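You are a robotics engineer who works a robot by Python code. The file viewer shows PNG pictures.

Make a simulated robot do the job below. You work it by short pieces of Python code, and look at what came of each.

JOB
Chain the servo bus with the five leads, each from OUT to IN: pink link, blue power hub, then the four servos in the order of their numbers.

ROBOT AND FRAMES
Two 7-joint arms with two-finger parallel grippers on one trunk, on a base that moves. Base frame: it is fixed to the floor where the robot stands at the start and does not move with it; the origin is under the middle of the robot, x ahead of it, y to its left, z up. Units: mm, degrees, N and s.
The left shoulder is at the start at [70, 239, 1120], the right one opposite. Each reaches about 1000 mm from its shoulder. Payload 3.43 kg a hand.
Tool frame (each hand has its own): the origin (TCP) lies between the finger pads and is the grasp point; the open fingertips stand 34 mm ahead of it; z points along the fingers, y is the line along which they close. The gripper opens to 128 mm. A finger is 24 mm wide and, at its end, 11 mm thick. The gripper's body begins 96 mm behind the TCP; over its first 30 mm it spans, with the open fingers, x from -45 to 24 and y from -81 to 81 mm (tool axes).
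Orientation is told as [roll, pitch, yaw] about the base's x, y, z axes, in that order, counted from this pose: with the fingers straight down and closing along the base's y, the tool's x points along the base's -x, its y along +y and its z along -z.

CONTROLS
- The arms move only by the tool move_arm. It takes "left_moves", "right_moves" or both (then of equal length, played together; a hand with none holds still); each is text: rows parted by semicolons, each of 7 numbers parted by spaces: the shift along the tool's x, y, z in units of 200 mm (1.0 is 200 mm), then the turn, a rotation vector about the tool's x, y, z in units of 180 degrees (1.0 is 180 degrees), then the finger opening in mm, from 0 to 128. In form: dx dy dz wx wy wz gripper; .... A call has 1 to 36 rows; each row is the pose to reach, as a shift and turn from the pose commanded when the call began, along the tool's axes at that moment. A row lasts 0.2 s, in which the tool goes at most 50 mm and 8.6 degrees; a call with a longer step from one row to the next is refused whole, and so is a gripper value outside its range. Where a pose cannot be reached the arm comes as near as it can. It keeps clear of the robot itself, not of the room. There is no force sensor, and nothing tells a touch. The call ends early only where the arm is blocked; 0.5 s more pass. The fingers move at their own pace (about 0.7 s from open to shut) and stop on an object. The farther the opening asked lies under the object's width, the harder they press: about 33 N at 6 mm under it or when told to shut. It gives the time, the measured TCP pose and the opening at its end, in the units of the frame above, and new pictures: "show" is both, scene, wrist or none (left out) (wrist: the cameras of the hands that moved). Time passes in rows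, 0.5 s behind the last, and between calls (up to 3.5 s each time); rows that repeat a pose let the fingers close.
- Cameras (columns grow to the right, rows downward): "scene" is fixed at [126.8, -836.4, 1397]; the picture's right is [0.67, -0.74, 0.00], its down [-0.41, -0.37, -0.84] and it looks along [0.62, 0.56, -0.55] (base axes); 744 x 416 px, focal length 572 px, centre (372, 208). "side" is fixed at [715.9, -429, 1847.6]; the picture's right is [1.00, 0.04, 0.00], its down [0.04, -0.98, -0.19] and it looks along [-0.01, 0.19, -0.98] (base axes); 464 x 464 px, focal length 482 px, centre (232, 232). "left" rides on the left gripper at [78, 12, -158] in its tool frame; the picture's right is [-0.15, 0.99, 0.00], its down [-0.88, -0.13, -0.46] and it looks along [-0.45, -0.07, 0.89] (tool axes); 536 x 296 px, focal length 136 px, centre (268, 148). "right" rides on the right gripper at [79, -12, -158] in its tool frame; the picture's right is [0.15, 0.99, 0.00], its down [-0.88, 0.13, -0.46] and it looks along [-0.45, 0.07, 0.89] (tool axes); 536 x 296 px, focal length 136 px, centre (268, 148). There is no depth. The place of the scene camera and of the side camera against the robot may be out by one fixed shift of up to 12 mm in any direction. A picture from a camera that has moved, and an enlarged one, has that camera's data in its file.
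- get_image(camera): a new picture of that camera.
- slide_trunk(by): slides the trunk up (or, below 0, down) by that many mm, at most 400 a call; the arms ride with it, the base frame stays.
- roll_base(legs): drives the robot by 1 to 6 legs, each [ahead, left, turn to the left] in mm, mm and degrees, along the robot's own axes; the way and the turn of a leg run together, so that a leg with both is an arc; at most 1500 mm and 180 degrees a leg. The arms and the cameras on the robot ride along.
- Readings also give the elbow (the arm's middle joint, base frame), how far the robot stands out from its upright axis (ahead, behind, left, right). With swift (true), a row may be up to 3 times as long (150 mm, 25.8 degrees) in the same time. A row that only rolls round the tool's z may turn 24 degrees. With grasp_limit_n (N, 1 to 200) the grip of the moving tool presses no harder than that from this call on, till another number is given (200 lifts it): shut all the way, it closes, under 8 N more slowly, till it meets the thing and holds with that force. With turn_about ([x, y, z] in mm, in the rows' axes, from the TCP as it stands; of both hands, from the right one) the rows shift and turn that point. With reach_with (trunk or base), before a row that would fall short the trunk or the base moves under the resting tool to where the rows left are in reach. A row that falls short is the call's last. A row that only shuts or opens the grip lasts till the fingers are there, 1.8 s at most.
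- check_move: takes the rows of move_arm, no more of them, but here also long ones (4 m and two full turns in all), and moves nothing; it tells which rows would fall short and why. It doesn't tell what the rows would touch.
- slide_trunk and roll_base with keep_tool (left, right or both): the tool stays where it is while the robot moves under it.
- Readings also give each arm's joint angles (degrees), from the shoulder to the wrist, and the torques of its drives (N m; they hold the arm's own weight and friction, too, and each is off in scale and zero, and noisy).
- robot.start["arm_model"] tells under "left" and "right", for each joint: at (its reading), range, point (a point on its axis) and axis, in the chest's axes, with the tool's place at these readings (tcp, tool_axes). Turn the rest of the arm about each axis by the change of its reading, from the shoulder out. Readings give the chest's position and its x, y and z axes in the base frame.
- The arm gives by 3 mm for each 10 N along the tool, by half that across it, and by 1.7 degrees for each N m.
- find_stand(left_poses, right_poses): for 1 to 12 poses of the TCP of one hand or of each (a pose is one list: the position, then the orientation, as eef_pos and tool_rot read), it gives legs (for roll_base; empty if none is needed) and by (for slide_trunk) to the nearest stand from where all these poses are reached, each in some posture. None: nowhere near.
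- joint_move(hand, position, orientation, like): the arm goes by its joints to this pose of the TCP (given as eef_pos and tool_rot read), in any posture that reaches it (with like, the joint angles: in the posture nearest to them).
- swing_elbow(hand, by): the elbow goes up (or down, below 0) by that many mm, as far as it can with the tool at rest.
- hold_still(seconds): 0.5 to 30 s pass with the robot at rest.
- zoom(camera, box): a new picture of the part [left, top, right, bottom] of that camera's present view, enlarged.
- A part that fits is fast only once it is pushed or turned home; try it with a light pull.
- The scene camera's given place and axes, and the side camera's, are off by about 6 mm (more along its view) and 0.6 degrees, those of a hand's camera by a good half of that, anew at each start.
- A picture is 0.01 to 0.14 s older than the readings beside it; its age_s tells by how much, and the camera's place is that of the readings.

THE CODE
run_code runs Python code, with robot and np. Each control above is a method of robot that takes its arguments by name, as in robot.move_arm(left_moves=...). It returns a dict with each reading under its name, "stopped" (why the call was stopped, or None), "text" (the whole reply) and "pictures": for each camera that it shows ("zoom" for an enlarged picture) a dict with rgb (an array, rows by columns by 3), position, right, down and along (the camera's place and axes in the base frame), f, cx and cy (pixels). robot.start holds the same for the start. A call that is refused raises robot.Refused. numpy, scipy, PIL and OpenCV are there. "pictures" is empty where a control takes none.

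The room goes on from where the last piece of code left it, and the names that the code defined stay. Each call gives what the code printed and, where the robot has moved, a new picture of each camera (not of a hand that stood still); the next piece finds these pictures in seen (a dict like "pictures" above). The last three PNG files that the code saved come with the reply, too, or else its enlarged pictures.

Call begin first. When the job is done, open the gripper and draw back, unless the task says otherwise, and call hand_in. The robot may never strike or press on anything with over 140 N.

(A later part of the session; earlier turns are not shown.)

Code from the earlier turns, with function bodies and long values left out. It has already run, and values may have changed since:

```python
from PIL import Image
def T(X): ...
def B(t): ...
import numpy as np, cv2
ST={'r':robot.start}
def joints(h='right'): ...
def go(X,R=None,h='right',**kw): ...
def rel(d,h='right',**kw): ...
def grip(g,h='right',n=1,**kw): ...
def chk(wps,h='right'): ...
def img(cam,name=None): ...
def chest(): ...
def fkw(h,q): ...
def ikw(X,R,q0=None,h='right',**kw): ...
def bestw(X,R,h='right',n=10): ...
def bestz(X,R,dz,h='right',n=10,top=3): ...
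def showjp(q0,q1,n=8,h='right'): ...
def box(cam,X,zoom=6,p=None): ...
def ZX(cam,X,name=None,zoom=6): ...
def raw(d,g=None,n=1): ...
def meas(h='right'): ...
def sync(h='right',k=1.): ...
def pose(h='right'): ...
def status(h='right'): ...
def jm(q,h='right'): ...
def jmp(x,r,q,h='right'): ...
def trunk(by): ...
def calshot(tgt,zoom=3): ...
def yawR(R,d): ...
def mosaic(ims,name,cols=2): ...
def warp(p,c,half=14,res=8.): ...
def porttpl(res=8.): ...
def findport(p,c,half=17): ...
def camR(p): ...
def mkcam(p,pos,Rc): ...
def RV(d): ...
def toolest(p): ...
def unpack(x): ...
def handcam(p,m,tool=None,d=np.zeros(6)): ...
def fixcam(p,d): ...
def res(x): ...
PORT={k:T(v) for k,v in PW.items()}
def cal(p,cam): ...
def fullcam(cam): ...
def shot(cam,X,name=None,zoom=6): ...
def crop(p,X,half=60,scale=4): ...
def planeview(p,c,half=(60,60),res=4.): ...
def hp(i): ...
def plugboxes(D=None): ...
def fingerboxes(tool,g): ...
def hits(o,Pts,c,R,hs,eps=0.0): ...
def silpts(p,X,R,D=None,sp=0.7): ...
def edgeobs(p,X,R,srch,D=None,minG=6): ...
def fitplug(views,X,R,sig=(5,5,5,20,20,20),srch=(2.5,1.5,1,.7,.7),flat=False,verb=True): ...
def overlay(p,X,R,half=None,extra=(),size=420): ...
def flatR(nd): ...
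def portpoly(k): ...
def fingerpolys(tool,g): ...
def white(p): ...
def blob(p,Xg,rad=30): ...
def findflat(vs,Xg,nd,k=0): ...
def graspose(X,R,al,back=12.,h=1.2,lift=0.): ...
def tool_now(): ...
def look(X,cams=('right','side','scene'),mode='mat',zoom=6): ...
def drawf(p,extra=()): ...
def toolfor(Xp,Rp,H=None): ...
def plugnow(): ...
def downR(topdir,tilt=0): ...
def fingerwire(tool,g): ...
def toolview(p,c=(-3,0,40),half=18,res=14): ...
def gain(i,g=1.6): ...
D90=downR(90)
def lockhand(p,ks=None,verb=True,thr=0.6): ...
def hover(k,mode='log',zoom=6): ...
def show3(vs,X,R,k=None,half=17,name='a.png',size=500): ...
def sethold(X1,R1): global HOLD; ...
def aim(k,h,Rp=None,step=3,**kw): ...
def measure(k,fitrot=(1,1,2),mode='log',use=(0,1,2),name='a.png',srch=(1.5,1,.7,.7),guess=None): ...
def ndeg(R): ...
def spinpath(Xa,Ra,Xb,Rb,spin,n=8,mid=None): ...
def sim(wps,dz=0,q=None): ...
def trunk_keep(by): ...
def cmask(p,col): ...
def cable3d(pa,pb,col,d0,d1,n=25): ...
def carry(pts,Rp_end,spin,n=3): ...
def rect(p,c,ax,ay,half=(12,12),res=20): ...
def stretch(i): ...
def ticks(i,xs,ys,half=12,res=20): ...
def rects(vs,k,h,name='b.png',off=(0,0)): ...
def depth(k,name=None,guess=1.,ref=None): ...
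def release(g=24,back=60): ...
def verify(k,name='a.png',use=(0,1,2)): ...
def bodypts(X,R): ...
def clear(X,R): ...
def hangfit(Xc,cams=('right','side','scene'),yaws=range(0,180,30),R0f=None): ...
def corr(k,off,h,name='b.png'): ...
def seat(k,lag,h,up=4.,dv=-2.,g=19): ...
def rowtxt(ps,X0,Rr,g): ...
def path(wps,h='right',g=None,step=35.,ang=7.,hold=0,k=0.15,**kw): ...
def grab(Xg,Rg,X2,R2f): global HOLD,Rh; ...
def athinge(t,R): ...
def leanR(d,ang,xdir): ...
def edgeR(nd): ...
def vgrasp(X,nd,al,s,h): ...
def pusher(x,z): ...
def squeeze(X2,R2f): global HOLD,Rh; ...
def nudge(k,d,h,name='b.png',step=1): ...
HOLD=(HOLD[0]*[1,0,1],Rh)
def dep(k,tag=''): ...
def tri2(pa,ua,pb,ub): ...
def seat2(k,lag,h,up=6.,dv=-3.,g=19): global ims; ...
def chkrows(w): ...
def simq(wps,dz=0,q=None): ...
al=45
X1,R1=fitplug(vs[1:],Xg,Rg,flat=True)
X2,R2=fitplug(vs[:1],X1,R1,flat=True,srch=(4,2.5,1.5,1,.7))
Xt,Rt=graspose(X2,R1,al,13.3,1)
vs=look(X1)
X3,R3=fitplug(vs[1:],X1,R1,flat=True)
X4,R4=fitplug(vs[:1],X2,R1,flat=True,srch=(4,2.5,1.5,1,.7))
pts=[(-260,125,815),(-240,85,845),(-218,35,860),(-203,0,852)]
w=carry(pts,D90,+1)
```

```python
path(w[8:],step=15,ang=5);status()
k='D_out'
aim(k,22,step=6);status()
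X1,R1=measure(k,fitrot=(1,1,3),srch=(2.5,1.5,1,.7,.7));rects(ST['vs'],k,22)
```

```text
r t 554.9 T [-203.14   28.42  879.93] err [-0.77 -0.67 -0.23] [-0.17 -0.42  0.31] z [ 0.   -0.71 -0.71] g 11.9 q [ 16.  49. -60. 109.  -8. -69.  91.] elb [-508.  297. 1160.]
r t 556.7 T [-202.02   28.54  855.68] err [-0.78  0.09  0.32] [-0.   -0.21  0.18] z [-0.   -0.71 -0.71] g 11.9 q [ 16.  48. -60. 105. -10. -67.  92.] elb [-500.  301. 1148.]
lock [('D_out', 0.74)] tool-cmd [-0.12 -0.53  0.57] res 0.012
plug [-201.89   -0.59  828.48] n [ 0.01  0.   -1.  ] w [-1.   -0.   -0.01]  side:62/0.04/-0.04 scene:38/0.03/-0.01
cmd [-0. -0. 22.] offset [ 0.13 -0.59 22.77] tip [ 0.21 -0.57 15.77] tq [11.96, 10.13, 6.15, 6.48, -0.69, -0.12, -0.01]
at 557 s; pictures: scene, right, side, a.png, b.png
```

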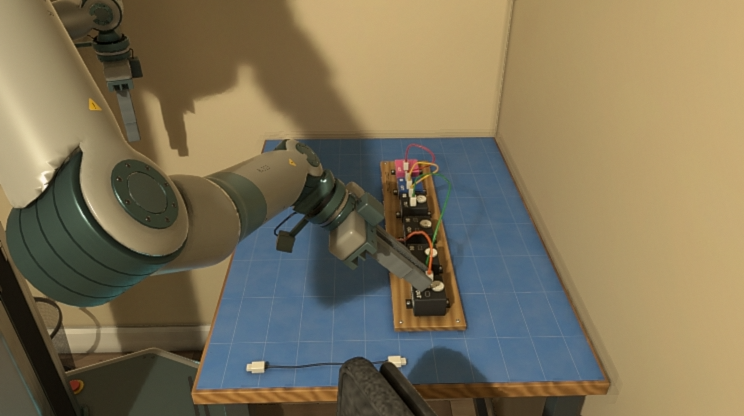

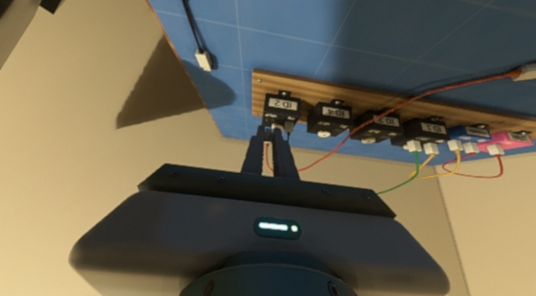

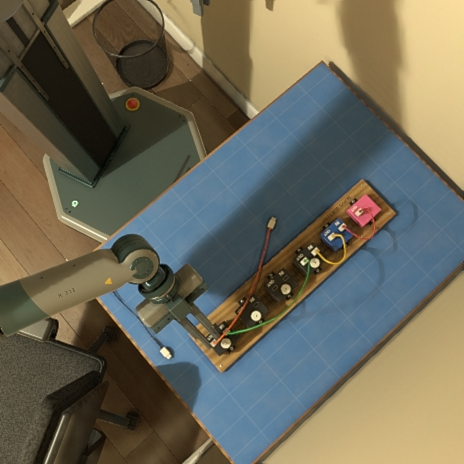

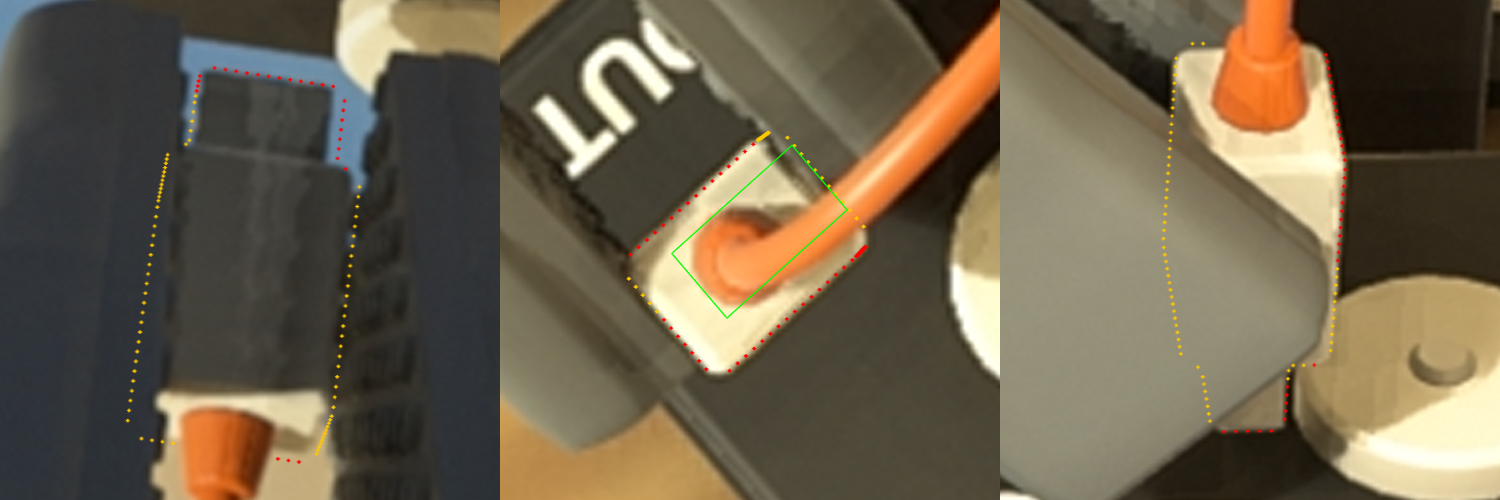

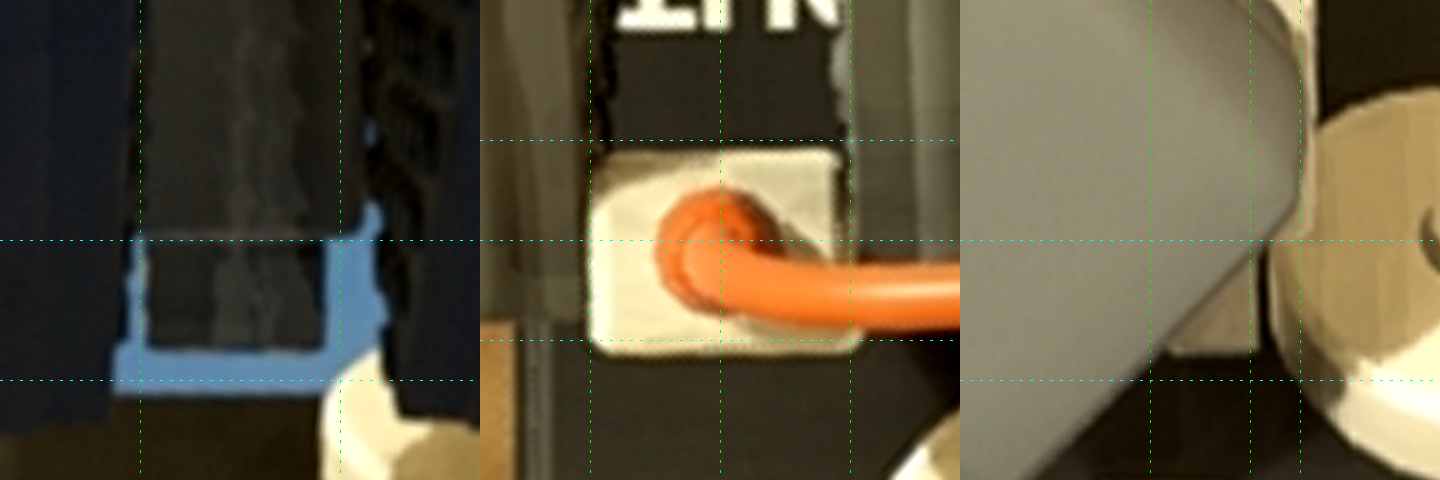

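```python
Xp,Rp=plugnow();sethold(B(PORT[k]+[0.1,-0.55,22.6]),Rp)
aim(k,9);status()
X1,R1=measure(k,fitrot=(1,1,3),srch=(2.5,1.5,1,.7,.7));rects(ST['vs'],k,9)
```

```text
r t 558.1 T [-202.12   29.09  842.08] err [ 1.52 -0.48  2.42] [-0.2  -0.21  0.18] z [-0.   -0.71 -0.71] g 11.9 q [ 15.  46. -60. 103. -11. -66.  92.] elb [-498.  303. 1146.]
no ports
plug [-201.49   -0.32  815.97] n [-0.03 -0.01 -1.  ] w [-1.    0.    0.03]  right:11/0.13/-0.08 side:65/0.03/-0.02 scene:30/0.13/-0.05
cmd [0. 0. 9.] offset [ 0.53 -0.32 10.26] tip [ 0.34 -0.36  3.26] tq [10.17, 9.85, 5.31, 6.34, -0.68, -0.02, 0.08]
at 558 s; pictures: scene, right, side, a.png, b.png
```

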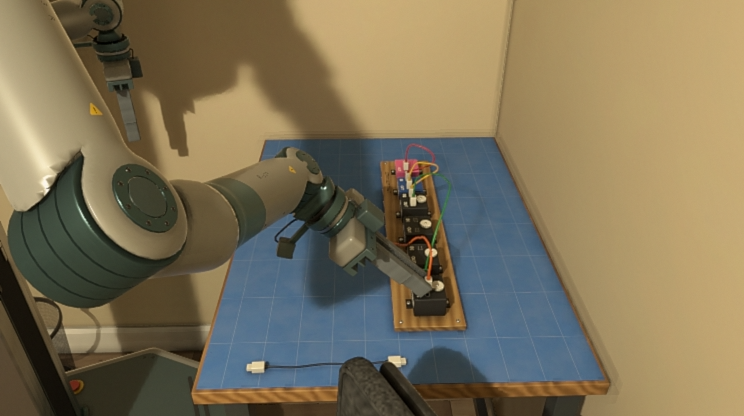

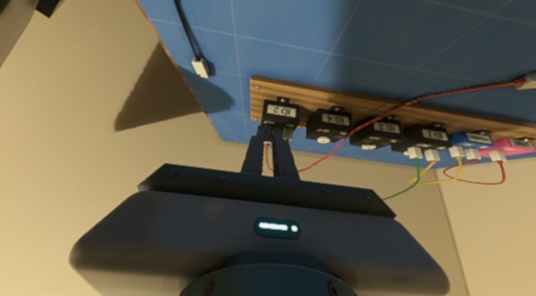

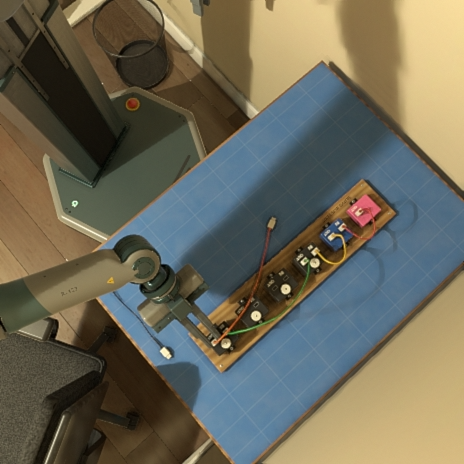

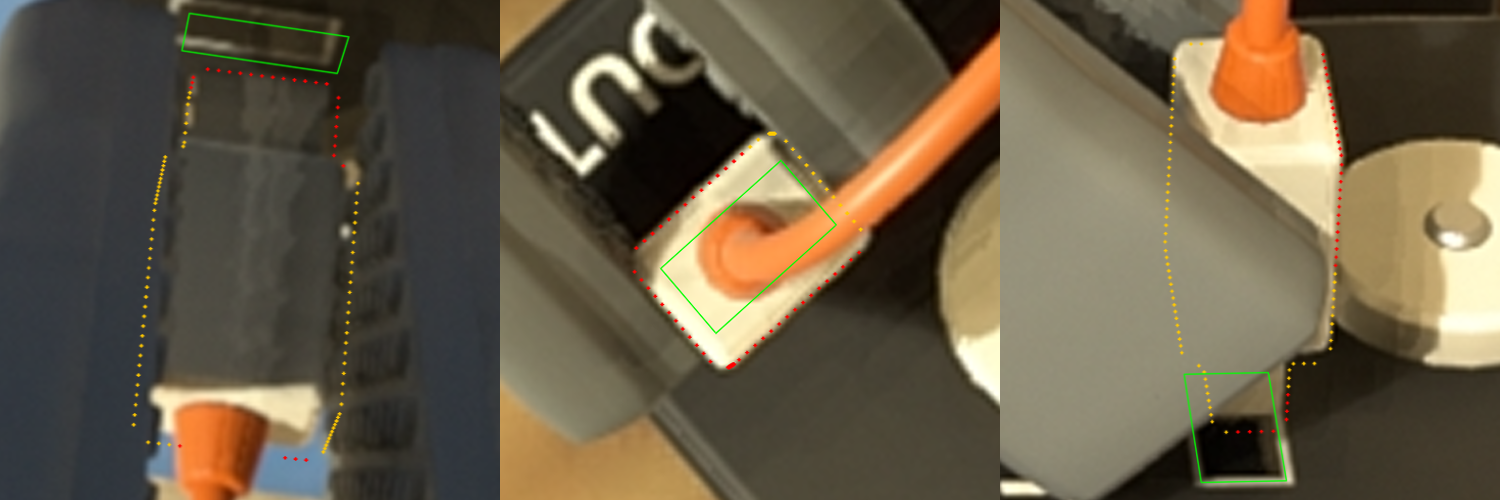

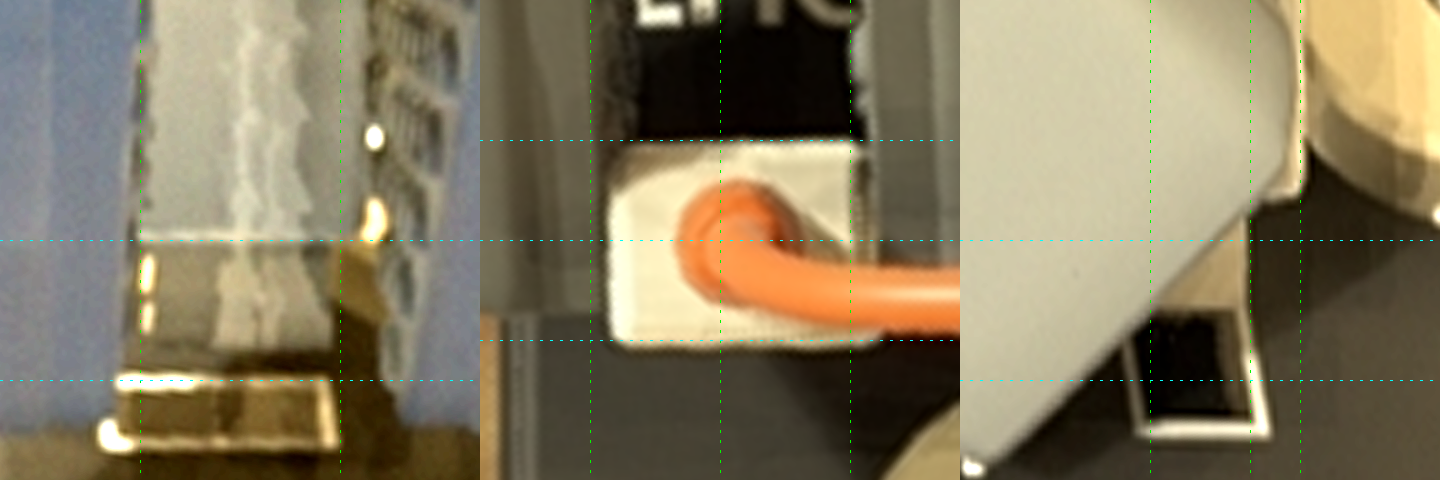

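```python
corr(k,[0.6,-0.1,10.8],8.0);status()
```

```text
no ports
r t 558.7 T [-202.72   29.19  839.28] err [ 0.63 -0.69  2.22] [-0.1  -0.28  0.26] z [-0.   -0.71 -0.71] g 11.9 q [ 15.  46. -60. 102. -11. -65.  92.] elb [-495.  303. 1143.]
at 559 s; pictures: scene, right, side, b.png
```

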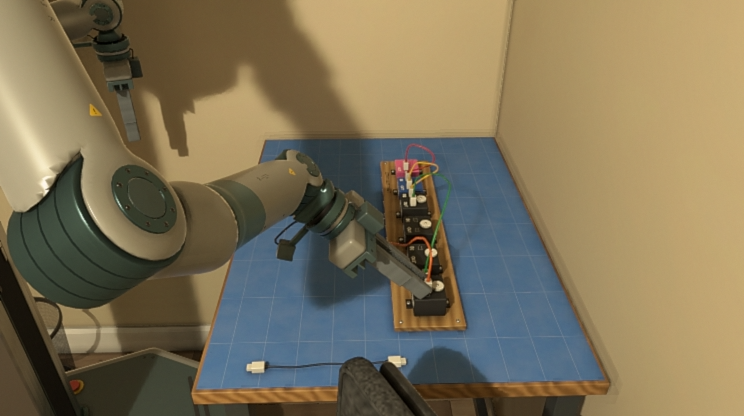

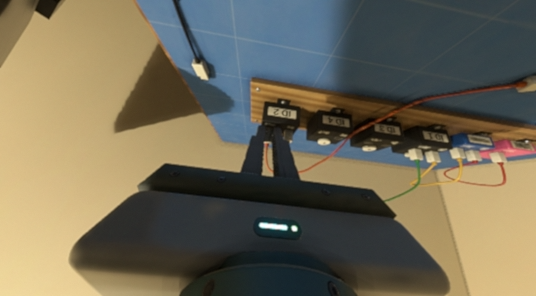

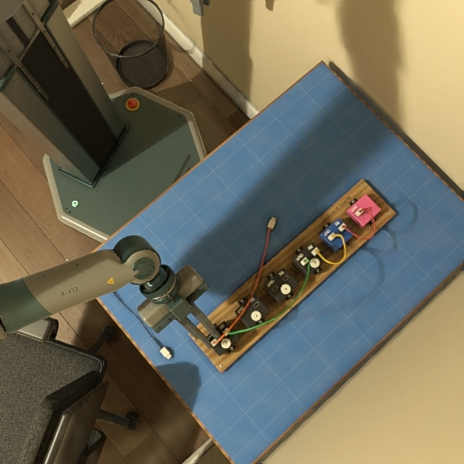

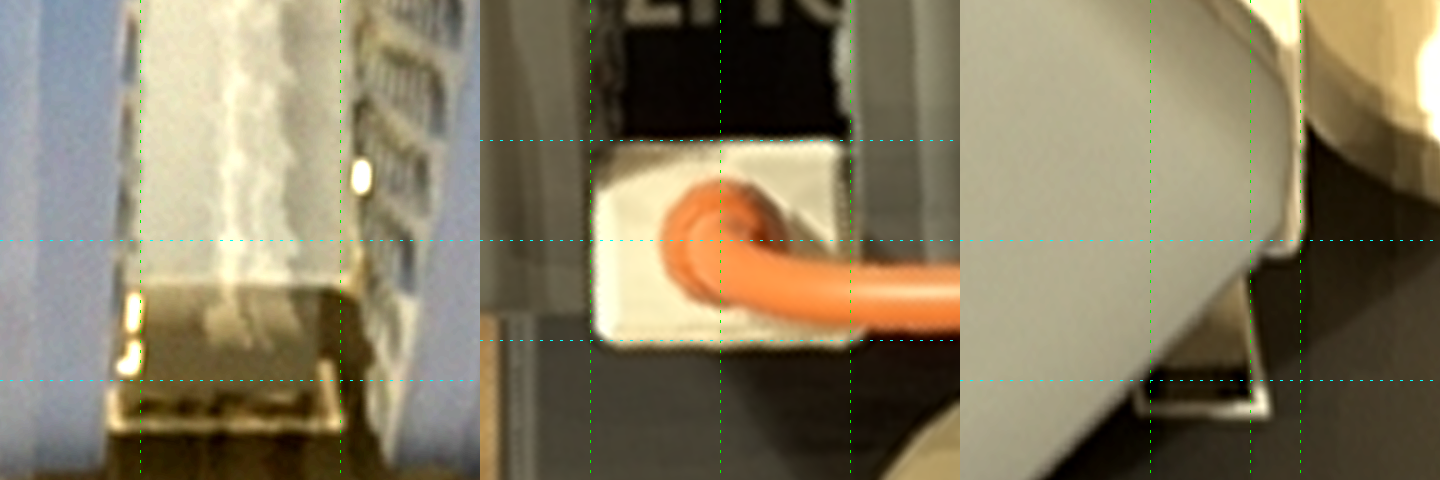

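```python
nudge(k,[0,0,-5],3.5,name='a.png');status()
nudge(k,[0,0,-4.5],0,name='b.png');status()
```

```text
no ports
tq [7.43, 8.02, 3.28, 5.49, 0.28, 0.01, 0.11]
r t 560.0 T [-202.72   29.19  834.28] err [ 0.78 -0.82  5.02] [-0.4  -0.28  0.36] z [-0.   -0.71 -0.71] g 11.9 q [ 15.  46. -60. 102. -12. -65.  93.] elb [-495.  309. 1145.]
no ports
tq [4.62, 6.59, 0.84, 2.66, 1.57, 0.68, 0.21]
r t 561.3 T [-202.72   29.19  829.78] err [ 0.2  -0.41  8.32] [-0.8  -0.07  0.24] z [-0.   -0.71 -0.71] g 11.9 q [ 15.  46. -60. 102. -12. -65.  93.] elb [-494.  307. 1135.]
at 561 s; pictures: scene, right, side, a.png, b.png
```

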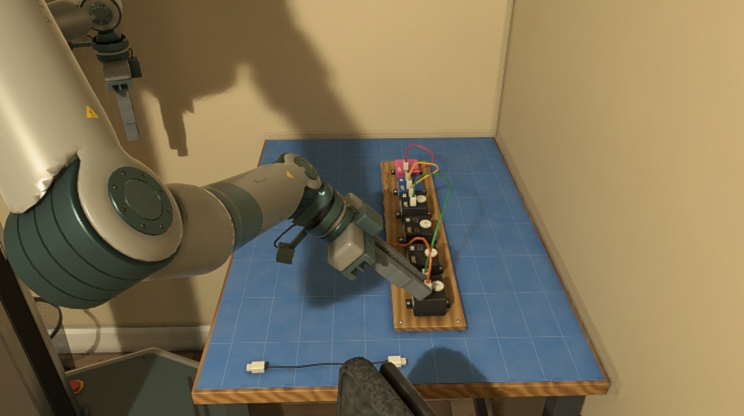

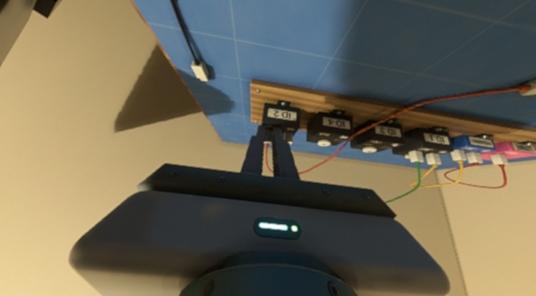

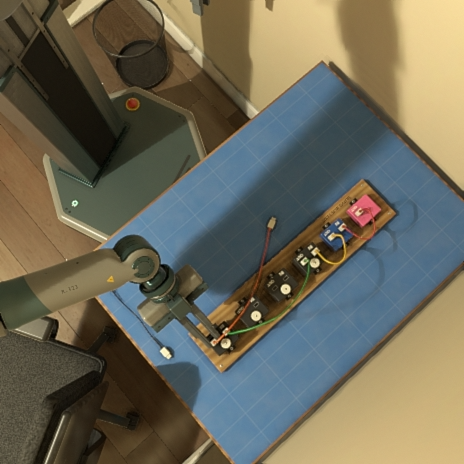

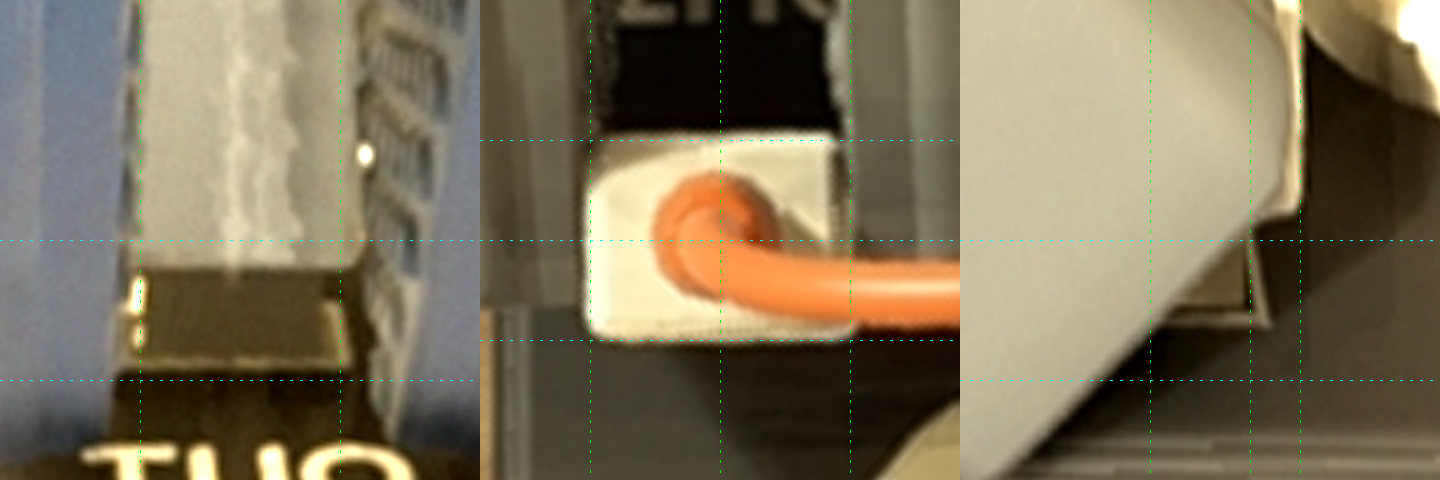

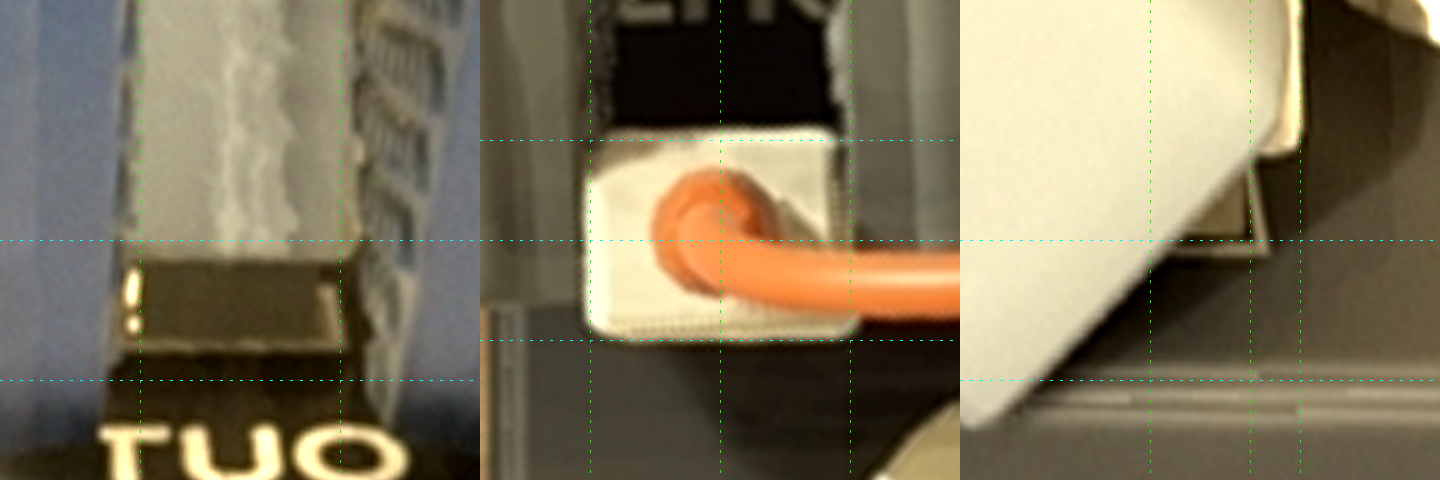

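```python
ims=[];dep(k,'start')
rel([0,0,5.5],step=2,k=0);grip(16);dep(k,'open')
rel([0,-6,7.5],step=2,k=0);dep(k,'moved');grip(0);dep(k,'regripped');status()
im=np.array(Image.open('t.png'))[:,:,:3];mosaic(ims,'b.png',2);Image.fromarray(im).save('a.png')
```

```text
no ports
start tq [4.62, 6.59, 0.84, 2.66, 1.57, 0.68, 0.21] lag [ 0.2 -0.4  8.3]
no ports
open tq [8.35, 10.04, 3.94, 5.24, 0.26, -0.13, 0.16] lag [0.4 1.1 2.4]
no ports
moved tq [11.83, 9.89, 5.14, 7.09, -0.62, -0.12, 0.09] lag [-0.3  0.8  1.4]
no ports
regripped tq [10.87, 10.89, 5.35, 6.37, -0.57, -0.12, 0.15] lag [-0.5  0.8  1.7]
r t 564.8 T [-202.72   23.19  842.78] err [-0.52  0.76  1.72] [-0.1   0.   -0.13] z [-0.   -0.71 -0.71] g 11.9 q [ 16.  46. -60. 102. -10. -65.  92.] elb [-493.  303. 1145.]
at 565 s; pictures: scene, right, side, t.png, b.png, a.png
```

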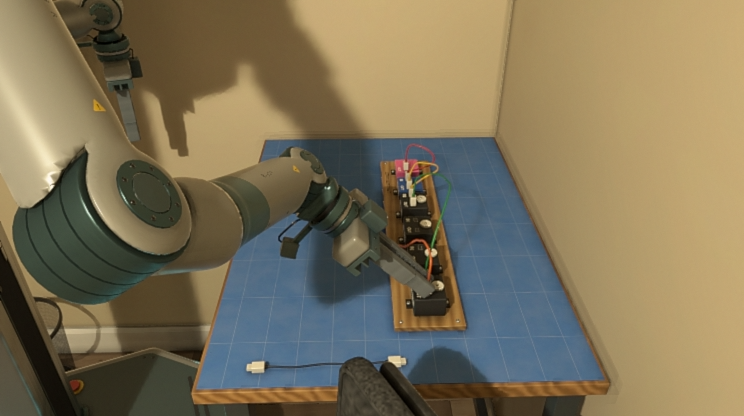

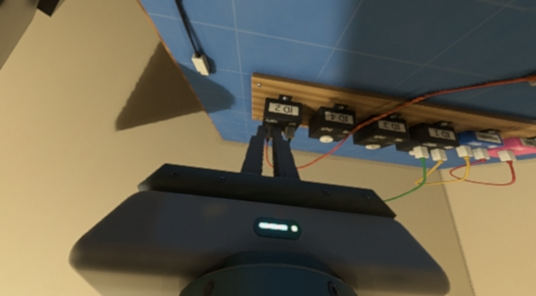

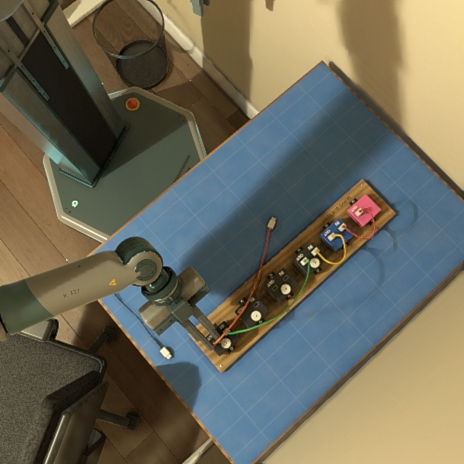

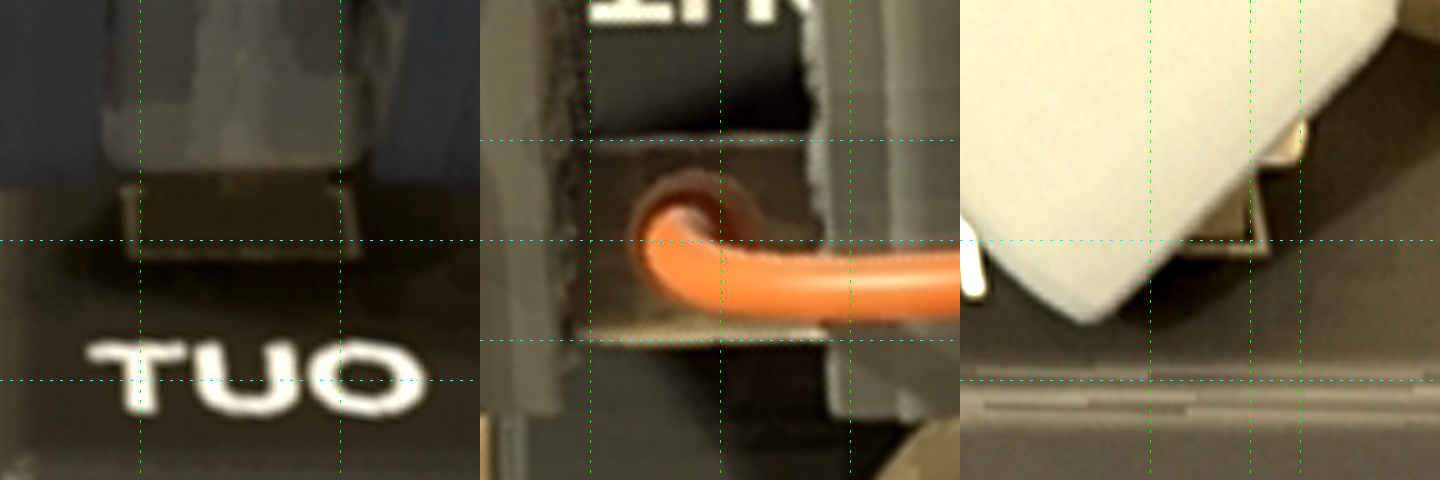

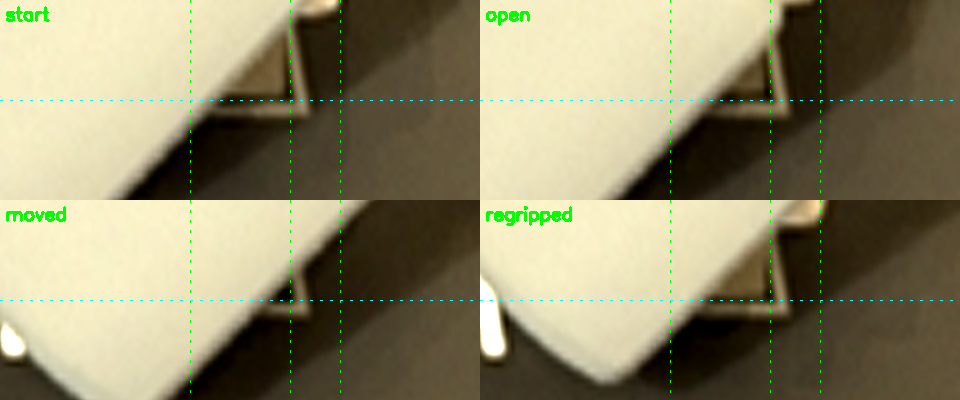

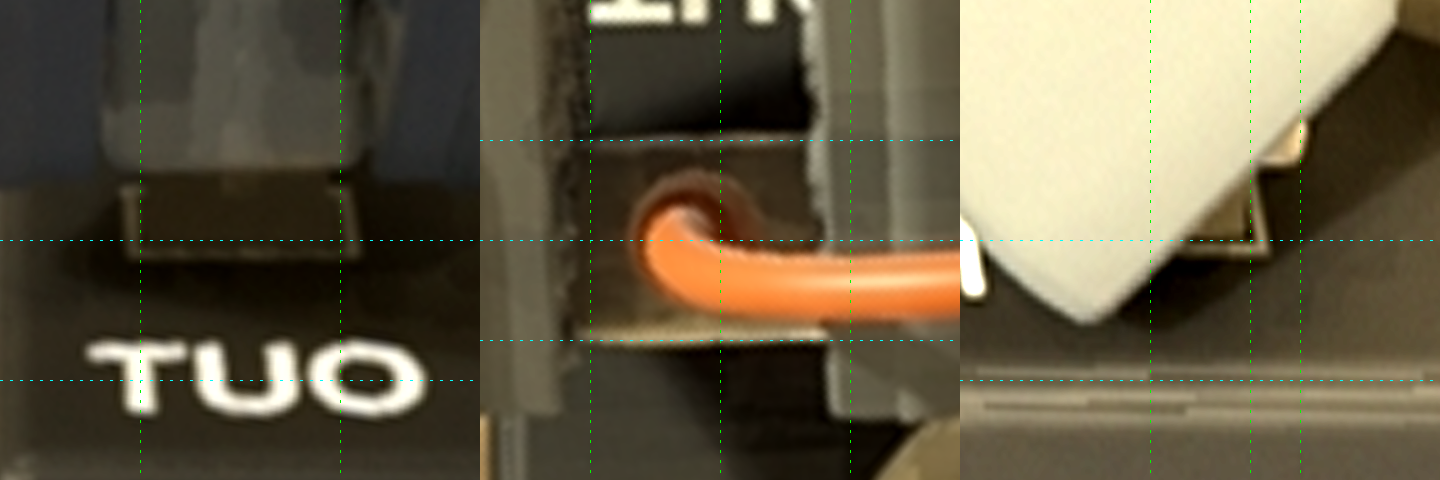

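```python
def home(k,h,du=0.):
    global ims
    ims=[]
    rel([du,0,-(h+2)],step=1.5,k=0);dep(k,'half')
    rel([0,0,-7],step=1.5,k=0);dep(k,'pushed')
    rel([0,0,9],step=2,k=0);rel([0,0,1.4],step=1,k=0);dep(k,'pulled')
    rel([0,0,-10.4],step=1.5,k=0);dep(k,'pushed again')
    rel([0,0,8],step=1.5,k=0);dep(k,'eased');status()
    im=np.array(Image.open('t.png'))[:,:,:3];mosaic(ims,'b.png',3);Image.fromarray(im).save('a.png')
rel([0.8,0,-0.5],step=1,k=0)
home(k,4.3)
```

```text
no ports
half tq [8.53, 7.73, 2.99, 4.44, 0.51, 0.56, 0.07] lag [-1.5  0.8  3.6]
no ports
pushed tq [4.57, 6.31, 1.11, 2.91, 1.74, 0.84, 0.17] lag [-1.   0.6  9.9]
no ports
pulled tq [14.24, 9.44, 6.76, 8.48, -1.11, 0.22, 0.08] lag [-0.9 -1.1 -0.5]
no ports
pushed again tq [6.04, 6.2, 1.98, 3.56, 1.43, 0.99, 0.2] lag [-0.3 -0.9 10.2]
no ports
eased tq [11.94, 9.04, 5.24, 6.53, -0.55, 0.34, 0.16] lag [-0.3 -1.4  2.6]
r t 572.2 T [-201.92   23.19  836.98] err [-0.35 -1.41  2.62] [-0.1   0.07 -0.4 ] z [-0.   -0.71 -0.71] g 11.8 q [ 15.  46. -60. 101. -11. -65.  92.] elb [-491.  305. 1139.]
at 572 s; pictures: scene, right, side, t.png, b.png, a.png
```

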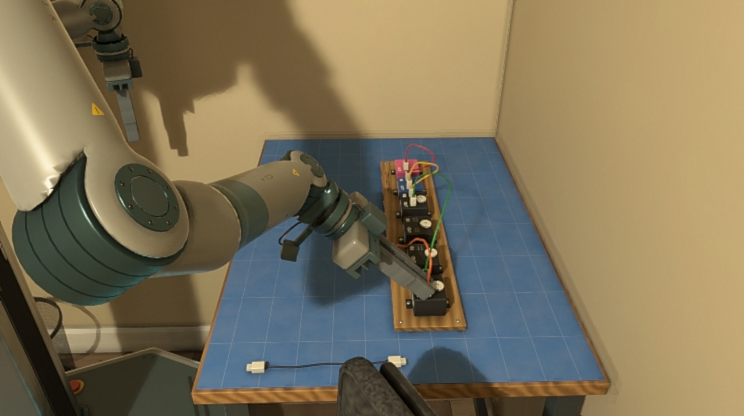

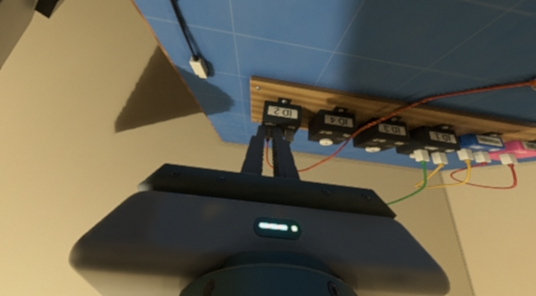

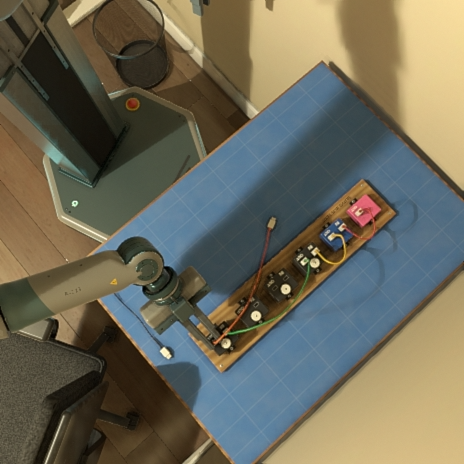

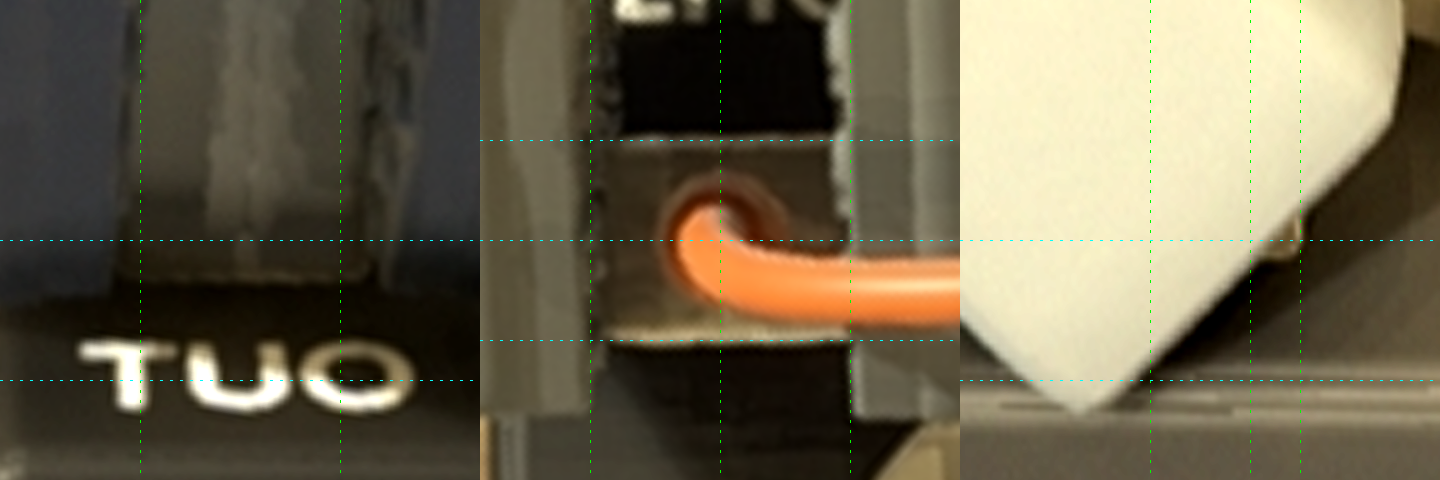

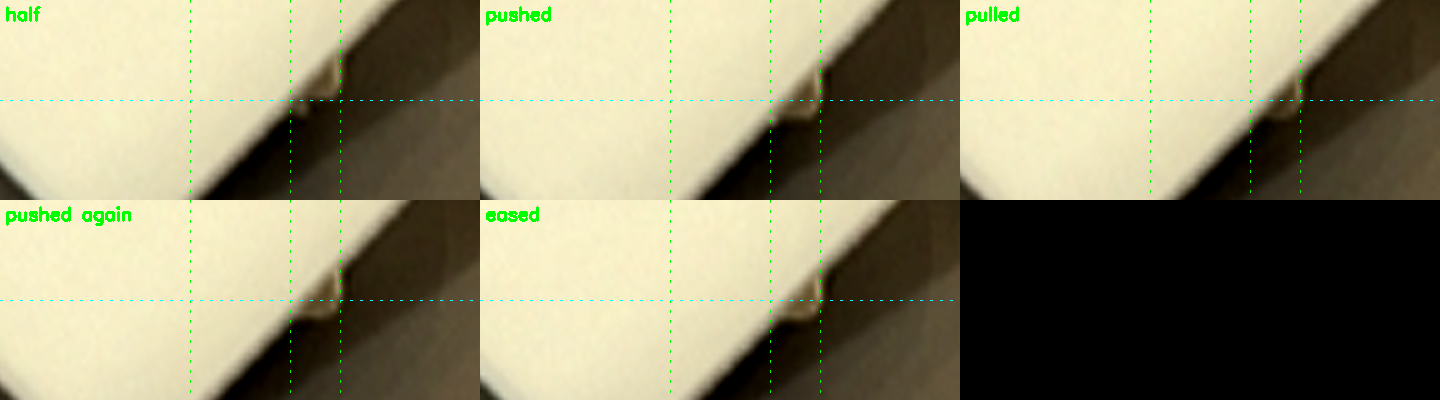

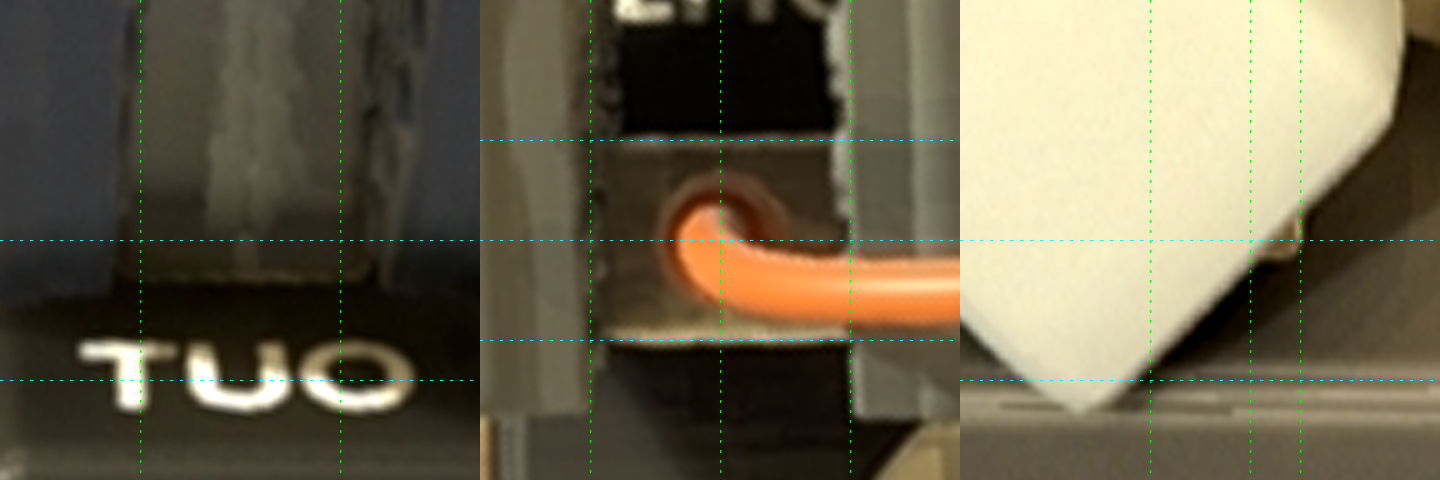

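```python
rel([0,0,1],step=1,k=0);grip(19);X,R=pose();go(X-R[:,2]*70+[0,0,0],R,step=10);status()
verify('D_out')
v2=look(B([80,110,765]),cams=('side','scene'))
mosaic([v2[0]['rgb'],v2[1]['rgb']],'b.png')
```

```text
r t 575.7 T [-202.13   72.68  887.51] err [-1.17 -0.    0.19] [ 0.08 -0.   -0.19] z [-0.   -0.71 -0.71] g 18.8 q [ 12.  49. -60. 115. -11. -74.  92.] elb [-517.  315. 1153.]
no ports
plug [-201.38   -0.16  805.58] n [ 0.02 -0.02 -1.  ] w [-1.   -0.01 -0.02]  right:58/0.24/0.06 side:97/0.08/-0.05 scene:63/0.07/0.00
D_out [ 0.64 -0.16 -0.13]
at 576 s; pictures: scene, right, side, a.png, b.png
```

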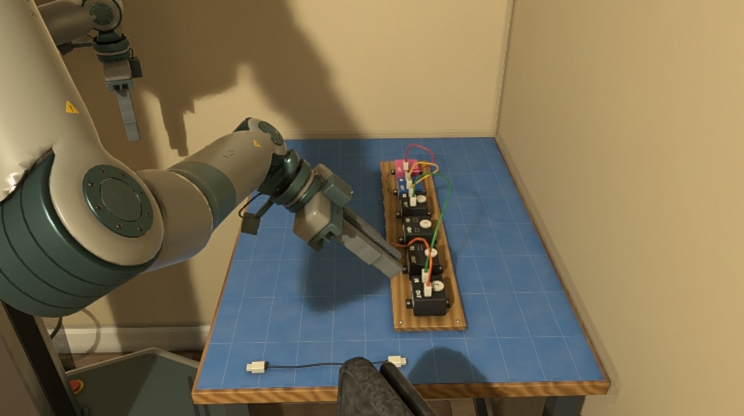

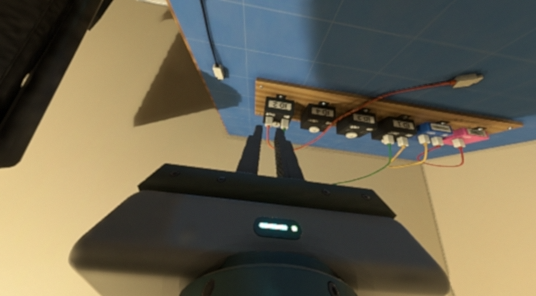

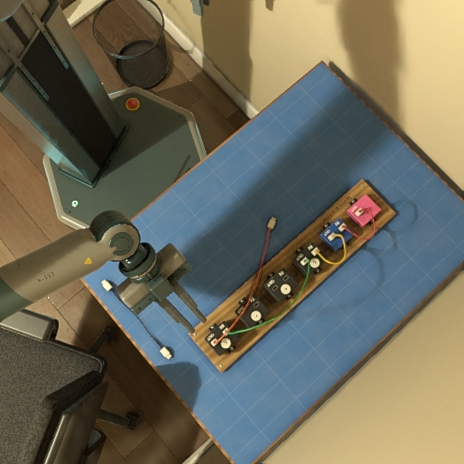

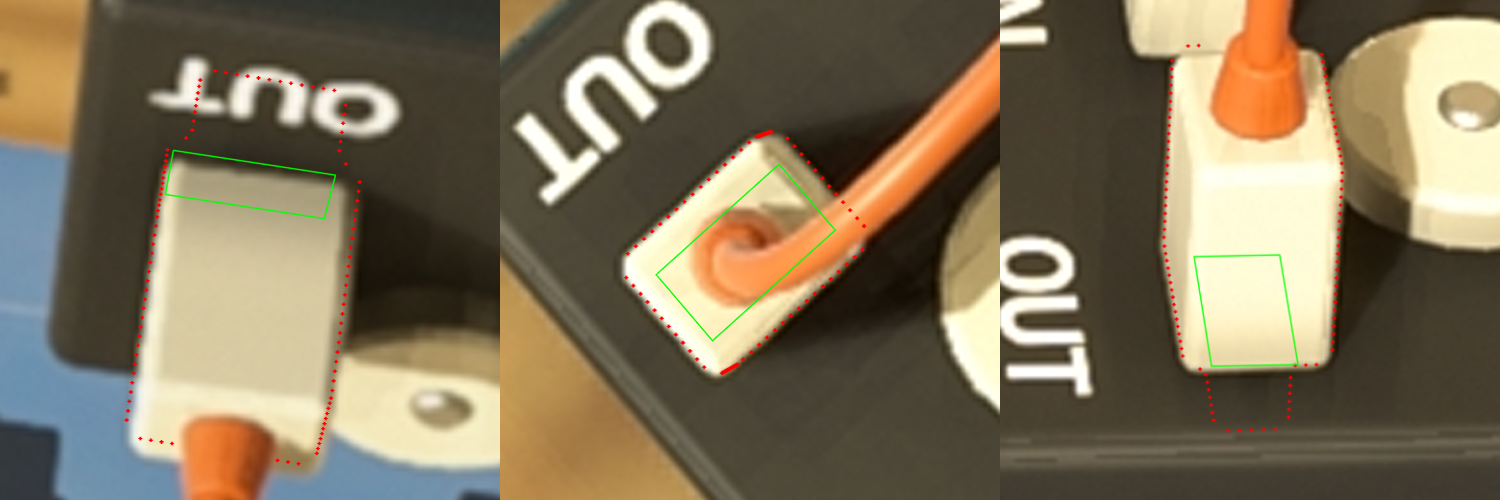

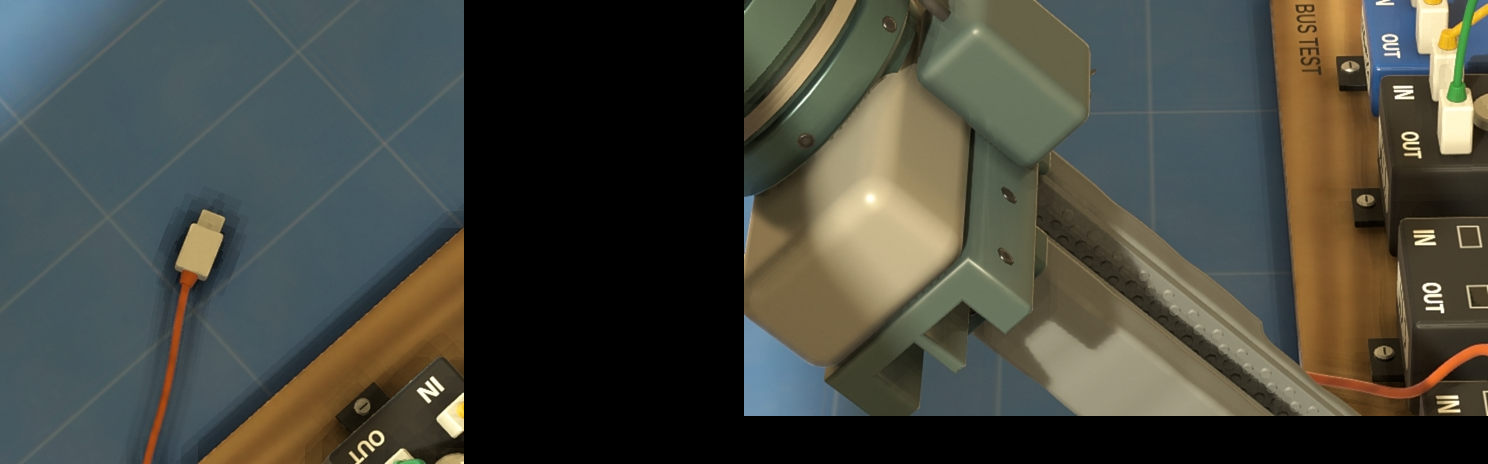

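```python
verify('D_out',use=(1,2))
Xg,Rg=findflat(v2[:1],[75,120],24);print(T(Xg),ndeg(Rg))
pa=shot('side',B([-60,50,800]),zoom=2.4);pr=shot('right',B([-60,50,800]),zoom=1.6)
C3=cable3d(pa,pr,'org',940,1110);c=T(C3);print(c[np.argsort(c[:,0])].round())
for al in (35,42,50,55):
    Xt,Rt=graspose(Xg,Rg,al,13,1);print(al,T(Xt).round(),clear(Xt,Rt))
    b=T(Xt+np.array([[x,y,z] for x,y,z in [(-48,0,-96),(-48,0,-135),(-24,86,-96),(-24,86,-165),(-24,-86,-96),(-24,-86,-165)]])@Rt.T);print(b.round().tolist())
    for dz in (-200,-120): print(' dz',dz);bestz(Xt,Rt,dz,top=2)
mosaic([pa['rgb'],pr['rgb']],'b.png')
```

```text
no ports
plug [-201.61   -0.13  805.28] n [ 0.02 -0.01 -1.  ] w [-1.   -0.01 -0.02]  side:98/0.07/0.01 scene:63/0.06/-0.01
D_out [ 0.41 -0.13 -0.43]
plug [ 72.85 116.49 764.72] n [0.9  0.43 0.  ] w [-0.43  0.9  -0.02]  side:110/0.15/-0.15
[ 72.85 116.49 764.72] 25.581580142662766
[[-75.  24. 804.]
 [ 54. 107. 767.]]
35 [ 52. 107. 795.] vmin -18 umax 57 zmin 846 zmin_over_row 862.0
[[-33.0, 67.0, 847.0], [-54.0, 58.0, 878.0], [21.0, -2.0, 862.0], [-15.0, -18.0, 918.0], [-53.0, 154.0, 859.0], [-89.0, 137.0, 915.0]]
 dz -200
   mg 46 [ 60.  41. -85.  98. -91.  50. -46.] elb [-389.  134. 1072.]
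   mg 2 [  96.   26. -145.   98.  160.  -13.   89.] elb [-276.   79. 1257.]
 dz -120
   mg 55 [ 51.  37. -83.  89. -92.  48. -54.] elb [-373.  157. 1101.]
   mg 15 [  80.   29. -132.   89.  132.  -18.  106.] elb [-298.   89. 1237.]
42 [ 48. 105. 794.] vmin -26 umax 43 zmin 833 zmin_over_row 834.0
[[-42.0, 63.0, 833.0], [-66.0, 52.0, 862.0], [11.0, -7.0, 851.0], [-31.0, -26.0, 902.0], [-63.0, 148.0, 848.0], [-105.0, 129.0, 899.0]]
 dz -200
   mg 49 [ 52.  42. -77.  95. -85.  51. -56.] elb [-405.  155. 1042.]
   mg 34 [  76.   41. -113.   95.  119.  -30.  114.] elb [-377.  105. 1146.]
 dz -120
   mg 59 [ 46.  38. -77.  85. -84.  48. -66.] elb [-385.  173. 1083.]
   mg 48 [ 60.  38. -99.  85. 111. -35. 109.] elb [-372.  135. 1139.]
50 [ 44. 103. 792.] vmin -36 umax 28 zmin 816 zmin_over_row 817.0
[[-50.0, 59.0, 817.0], [-77.0, 46.0, 842.0], [1.0, -12.0, 837.0], [-47.0, -34.0, 881.0], [-73.0, 143.0, 833.0], [-121.0, 121.0, 878.0]]
 dz -200
   mg 52 [ 55.  44. -84.  92. -67.  43. -72.] elb [-414.  151. 1057.]
   mg 52 [ 36.  38. -53.  92. -85.  61. -66.] elb [-406.  207.  971.]
 dz -120
   mg 62 [ 49.  39. -84.  81. -63.  42. -84.] elb [-389.  165. 1096.]
   mg 55 [ 32.  33. -52.  81. -85.  60. -77.] elb [-382.  228. 1019.]
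55 [ 42. 102. 790.] vmin -44 umax 20 zmin 805 zmin_over_row 806.0
[[-54.0, 57.0, 806.0], [-83.0, 43.0, 828.0], [-4.0, -15.0, 827.0], [-56.0, -38.0, 867.0], [-79.0, 140.0, 824.0], [-130.0, 117.0, 863.0]]
 dz -200
   mg 55 [ 48.  43. -75.  89. -64.  47. -78.] elb [-419.  171. 1027.]
   mg 48 [ 48.  43. -75.  89. 116. -47. 102.] elb [-419.  170. 1027.]
 dz -120
   mg 61 [ 42.  38. -74.  77. -62.  48. -90.] elb [-392.  188. 1066.]
   mg 52 [ 38.  37. -66.  77. 112. -52.  93.] elb [-391.  203. 1049.]
at 576 s; pictures: a.png, b.png
```

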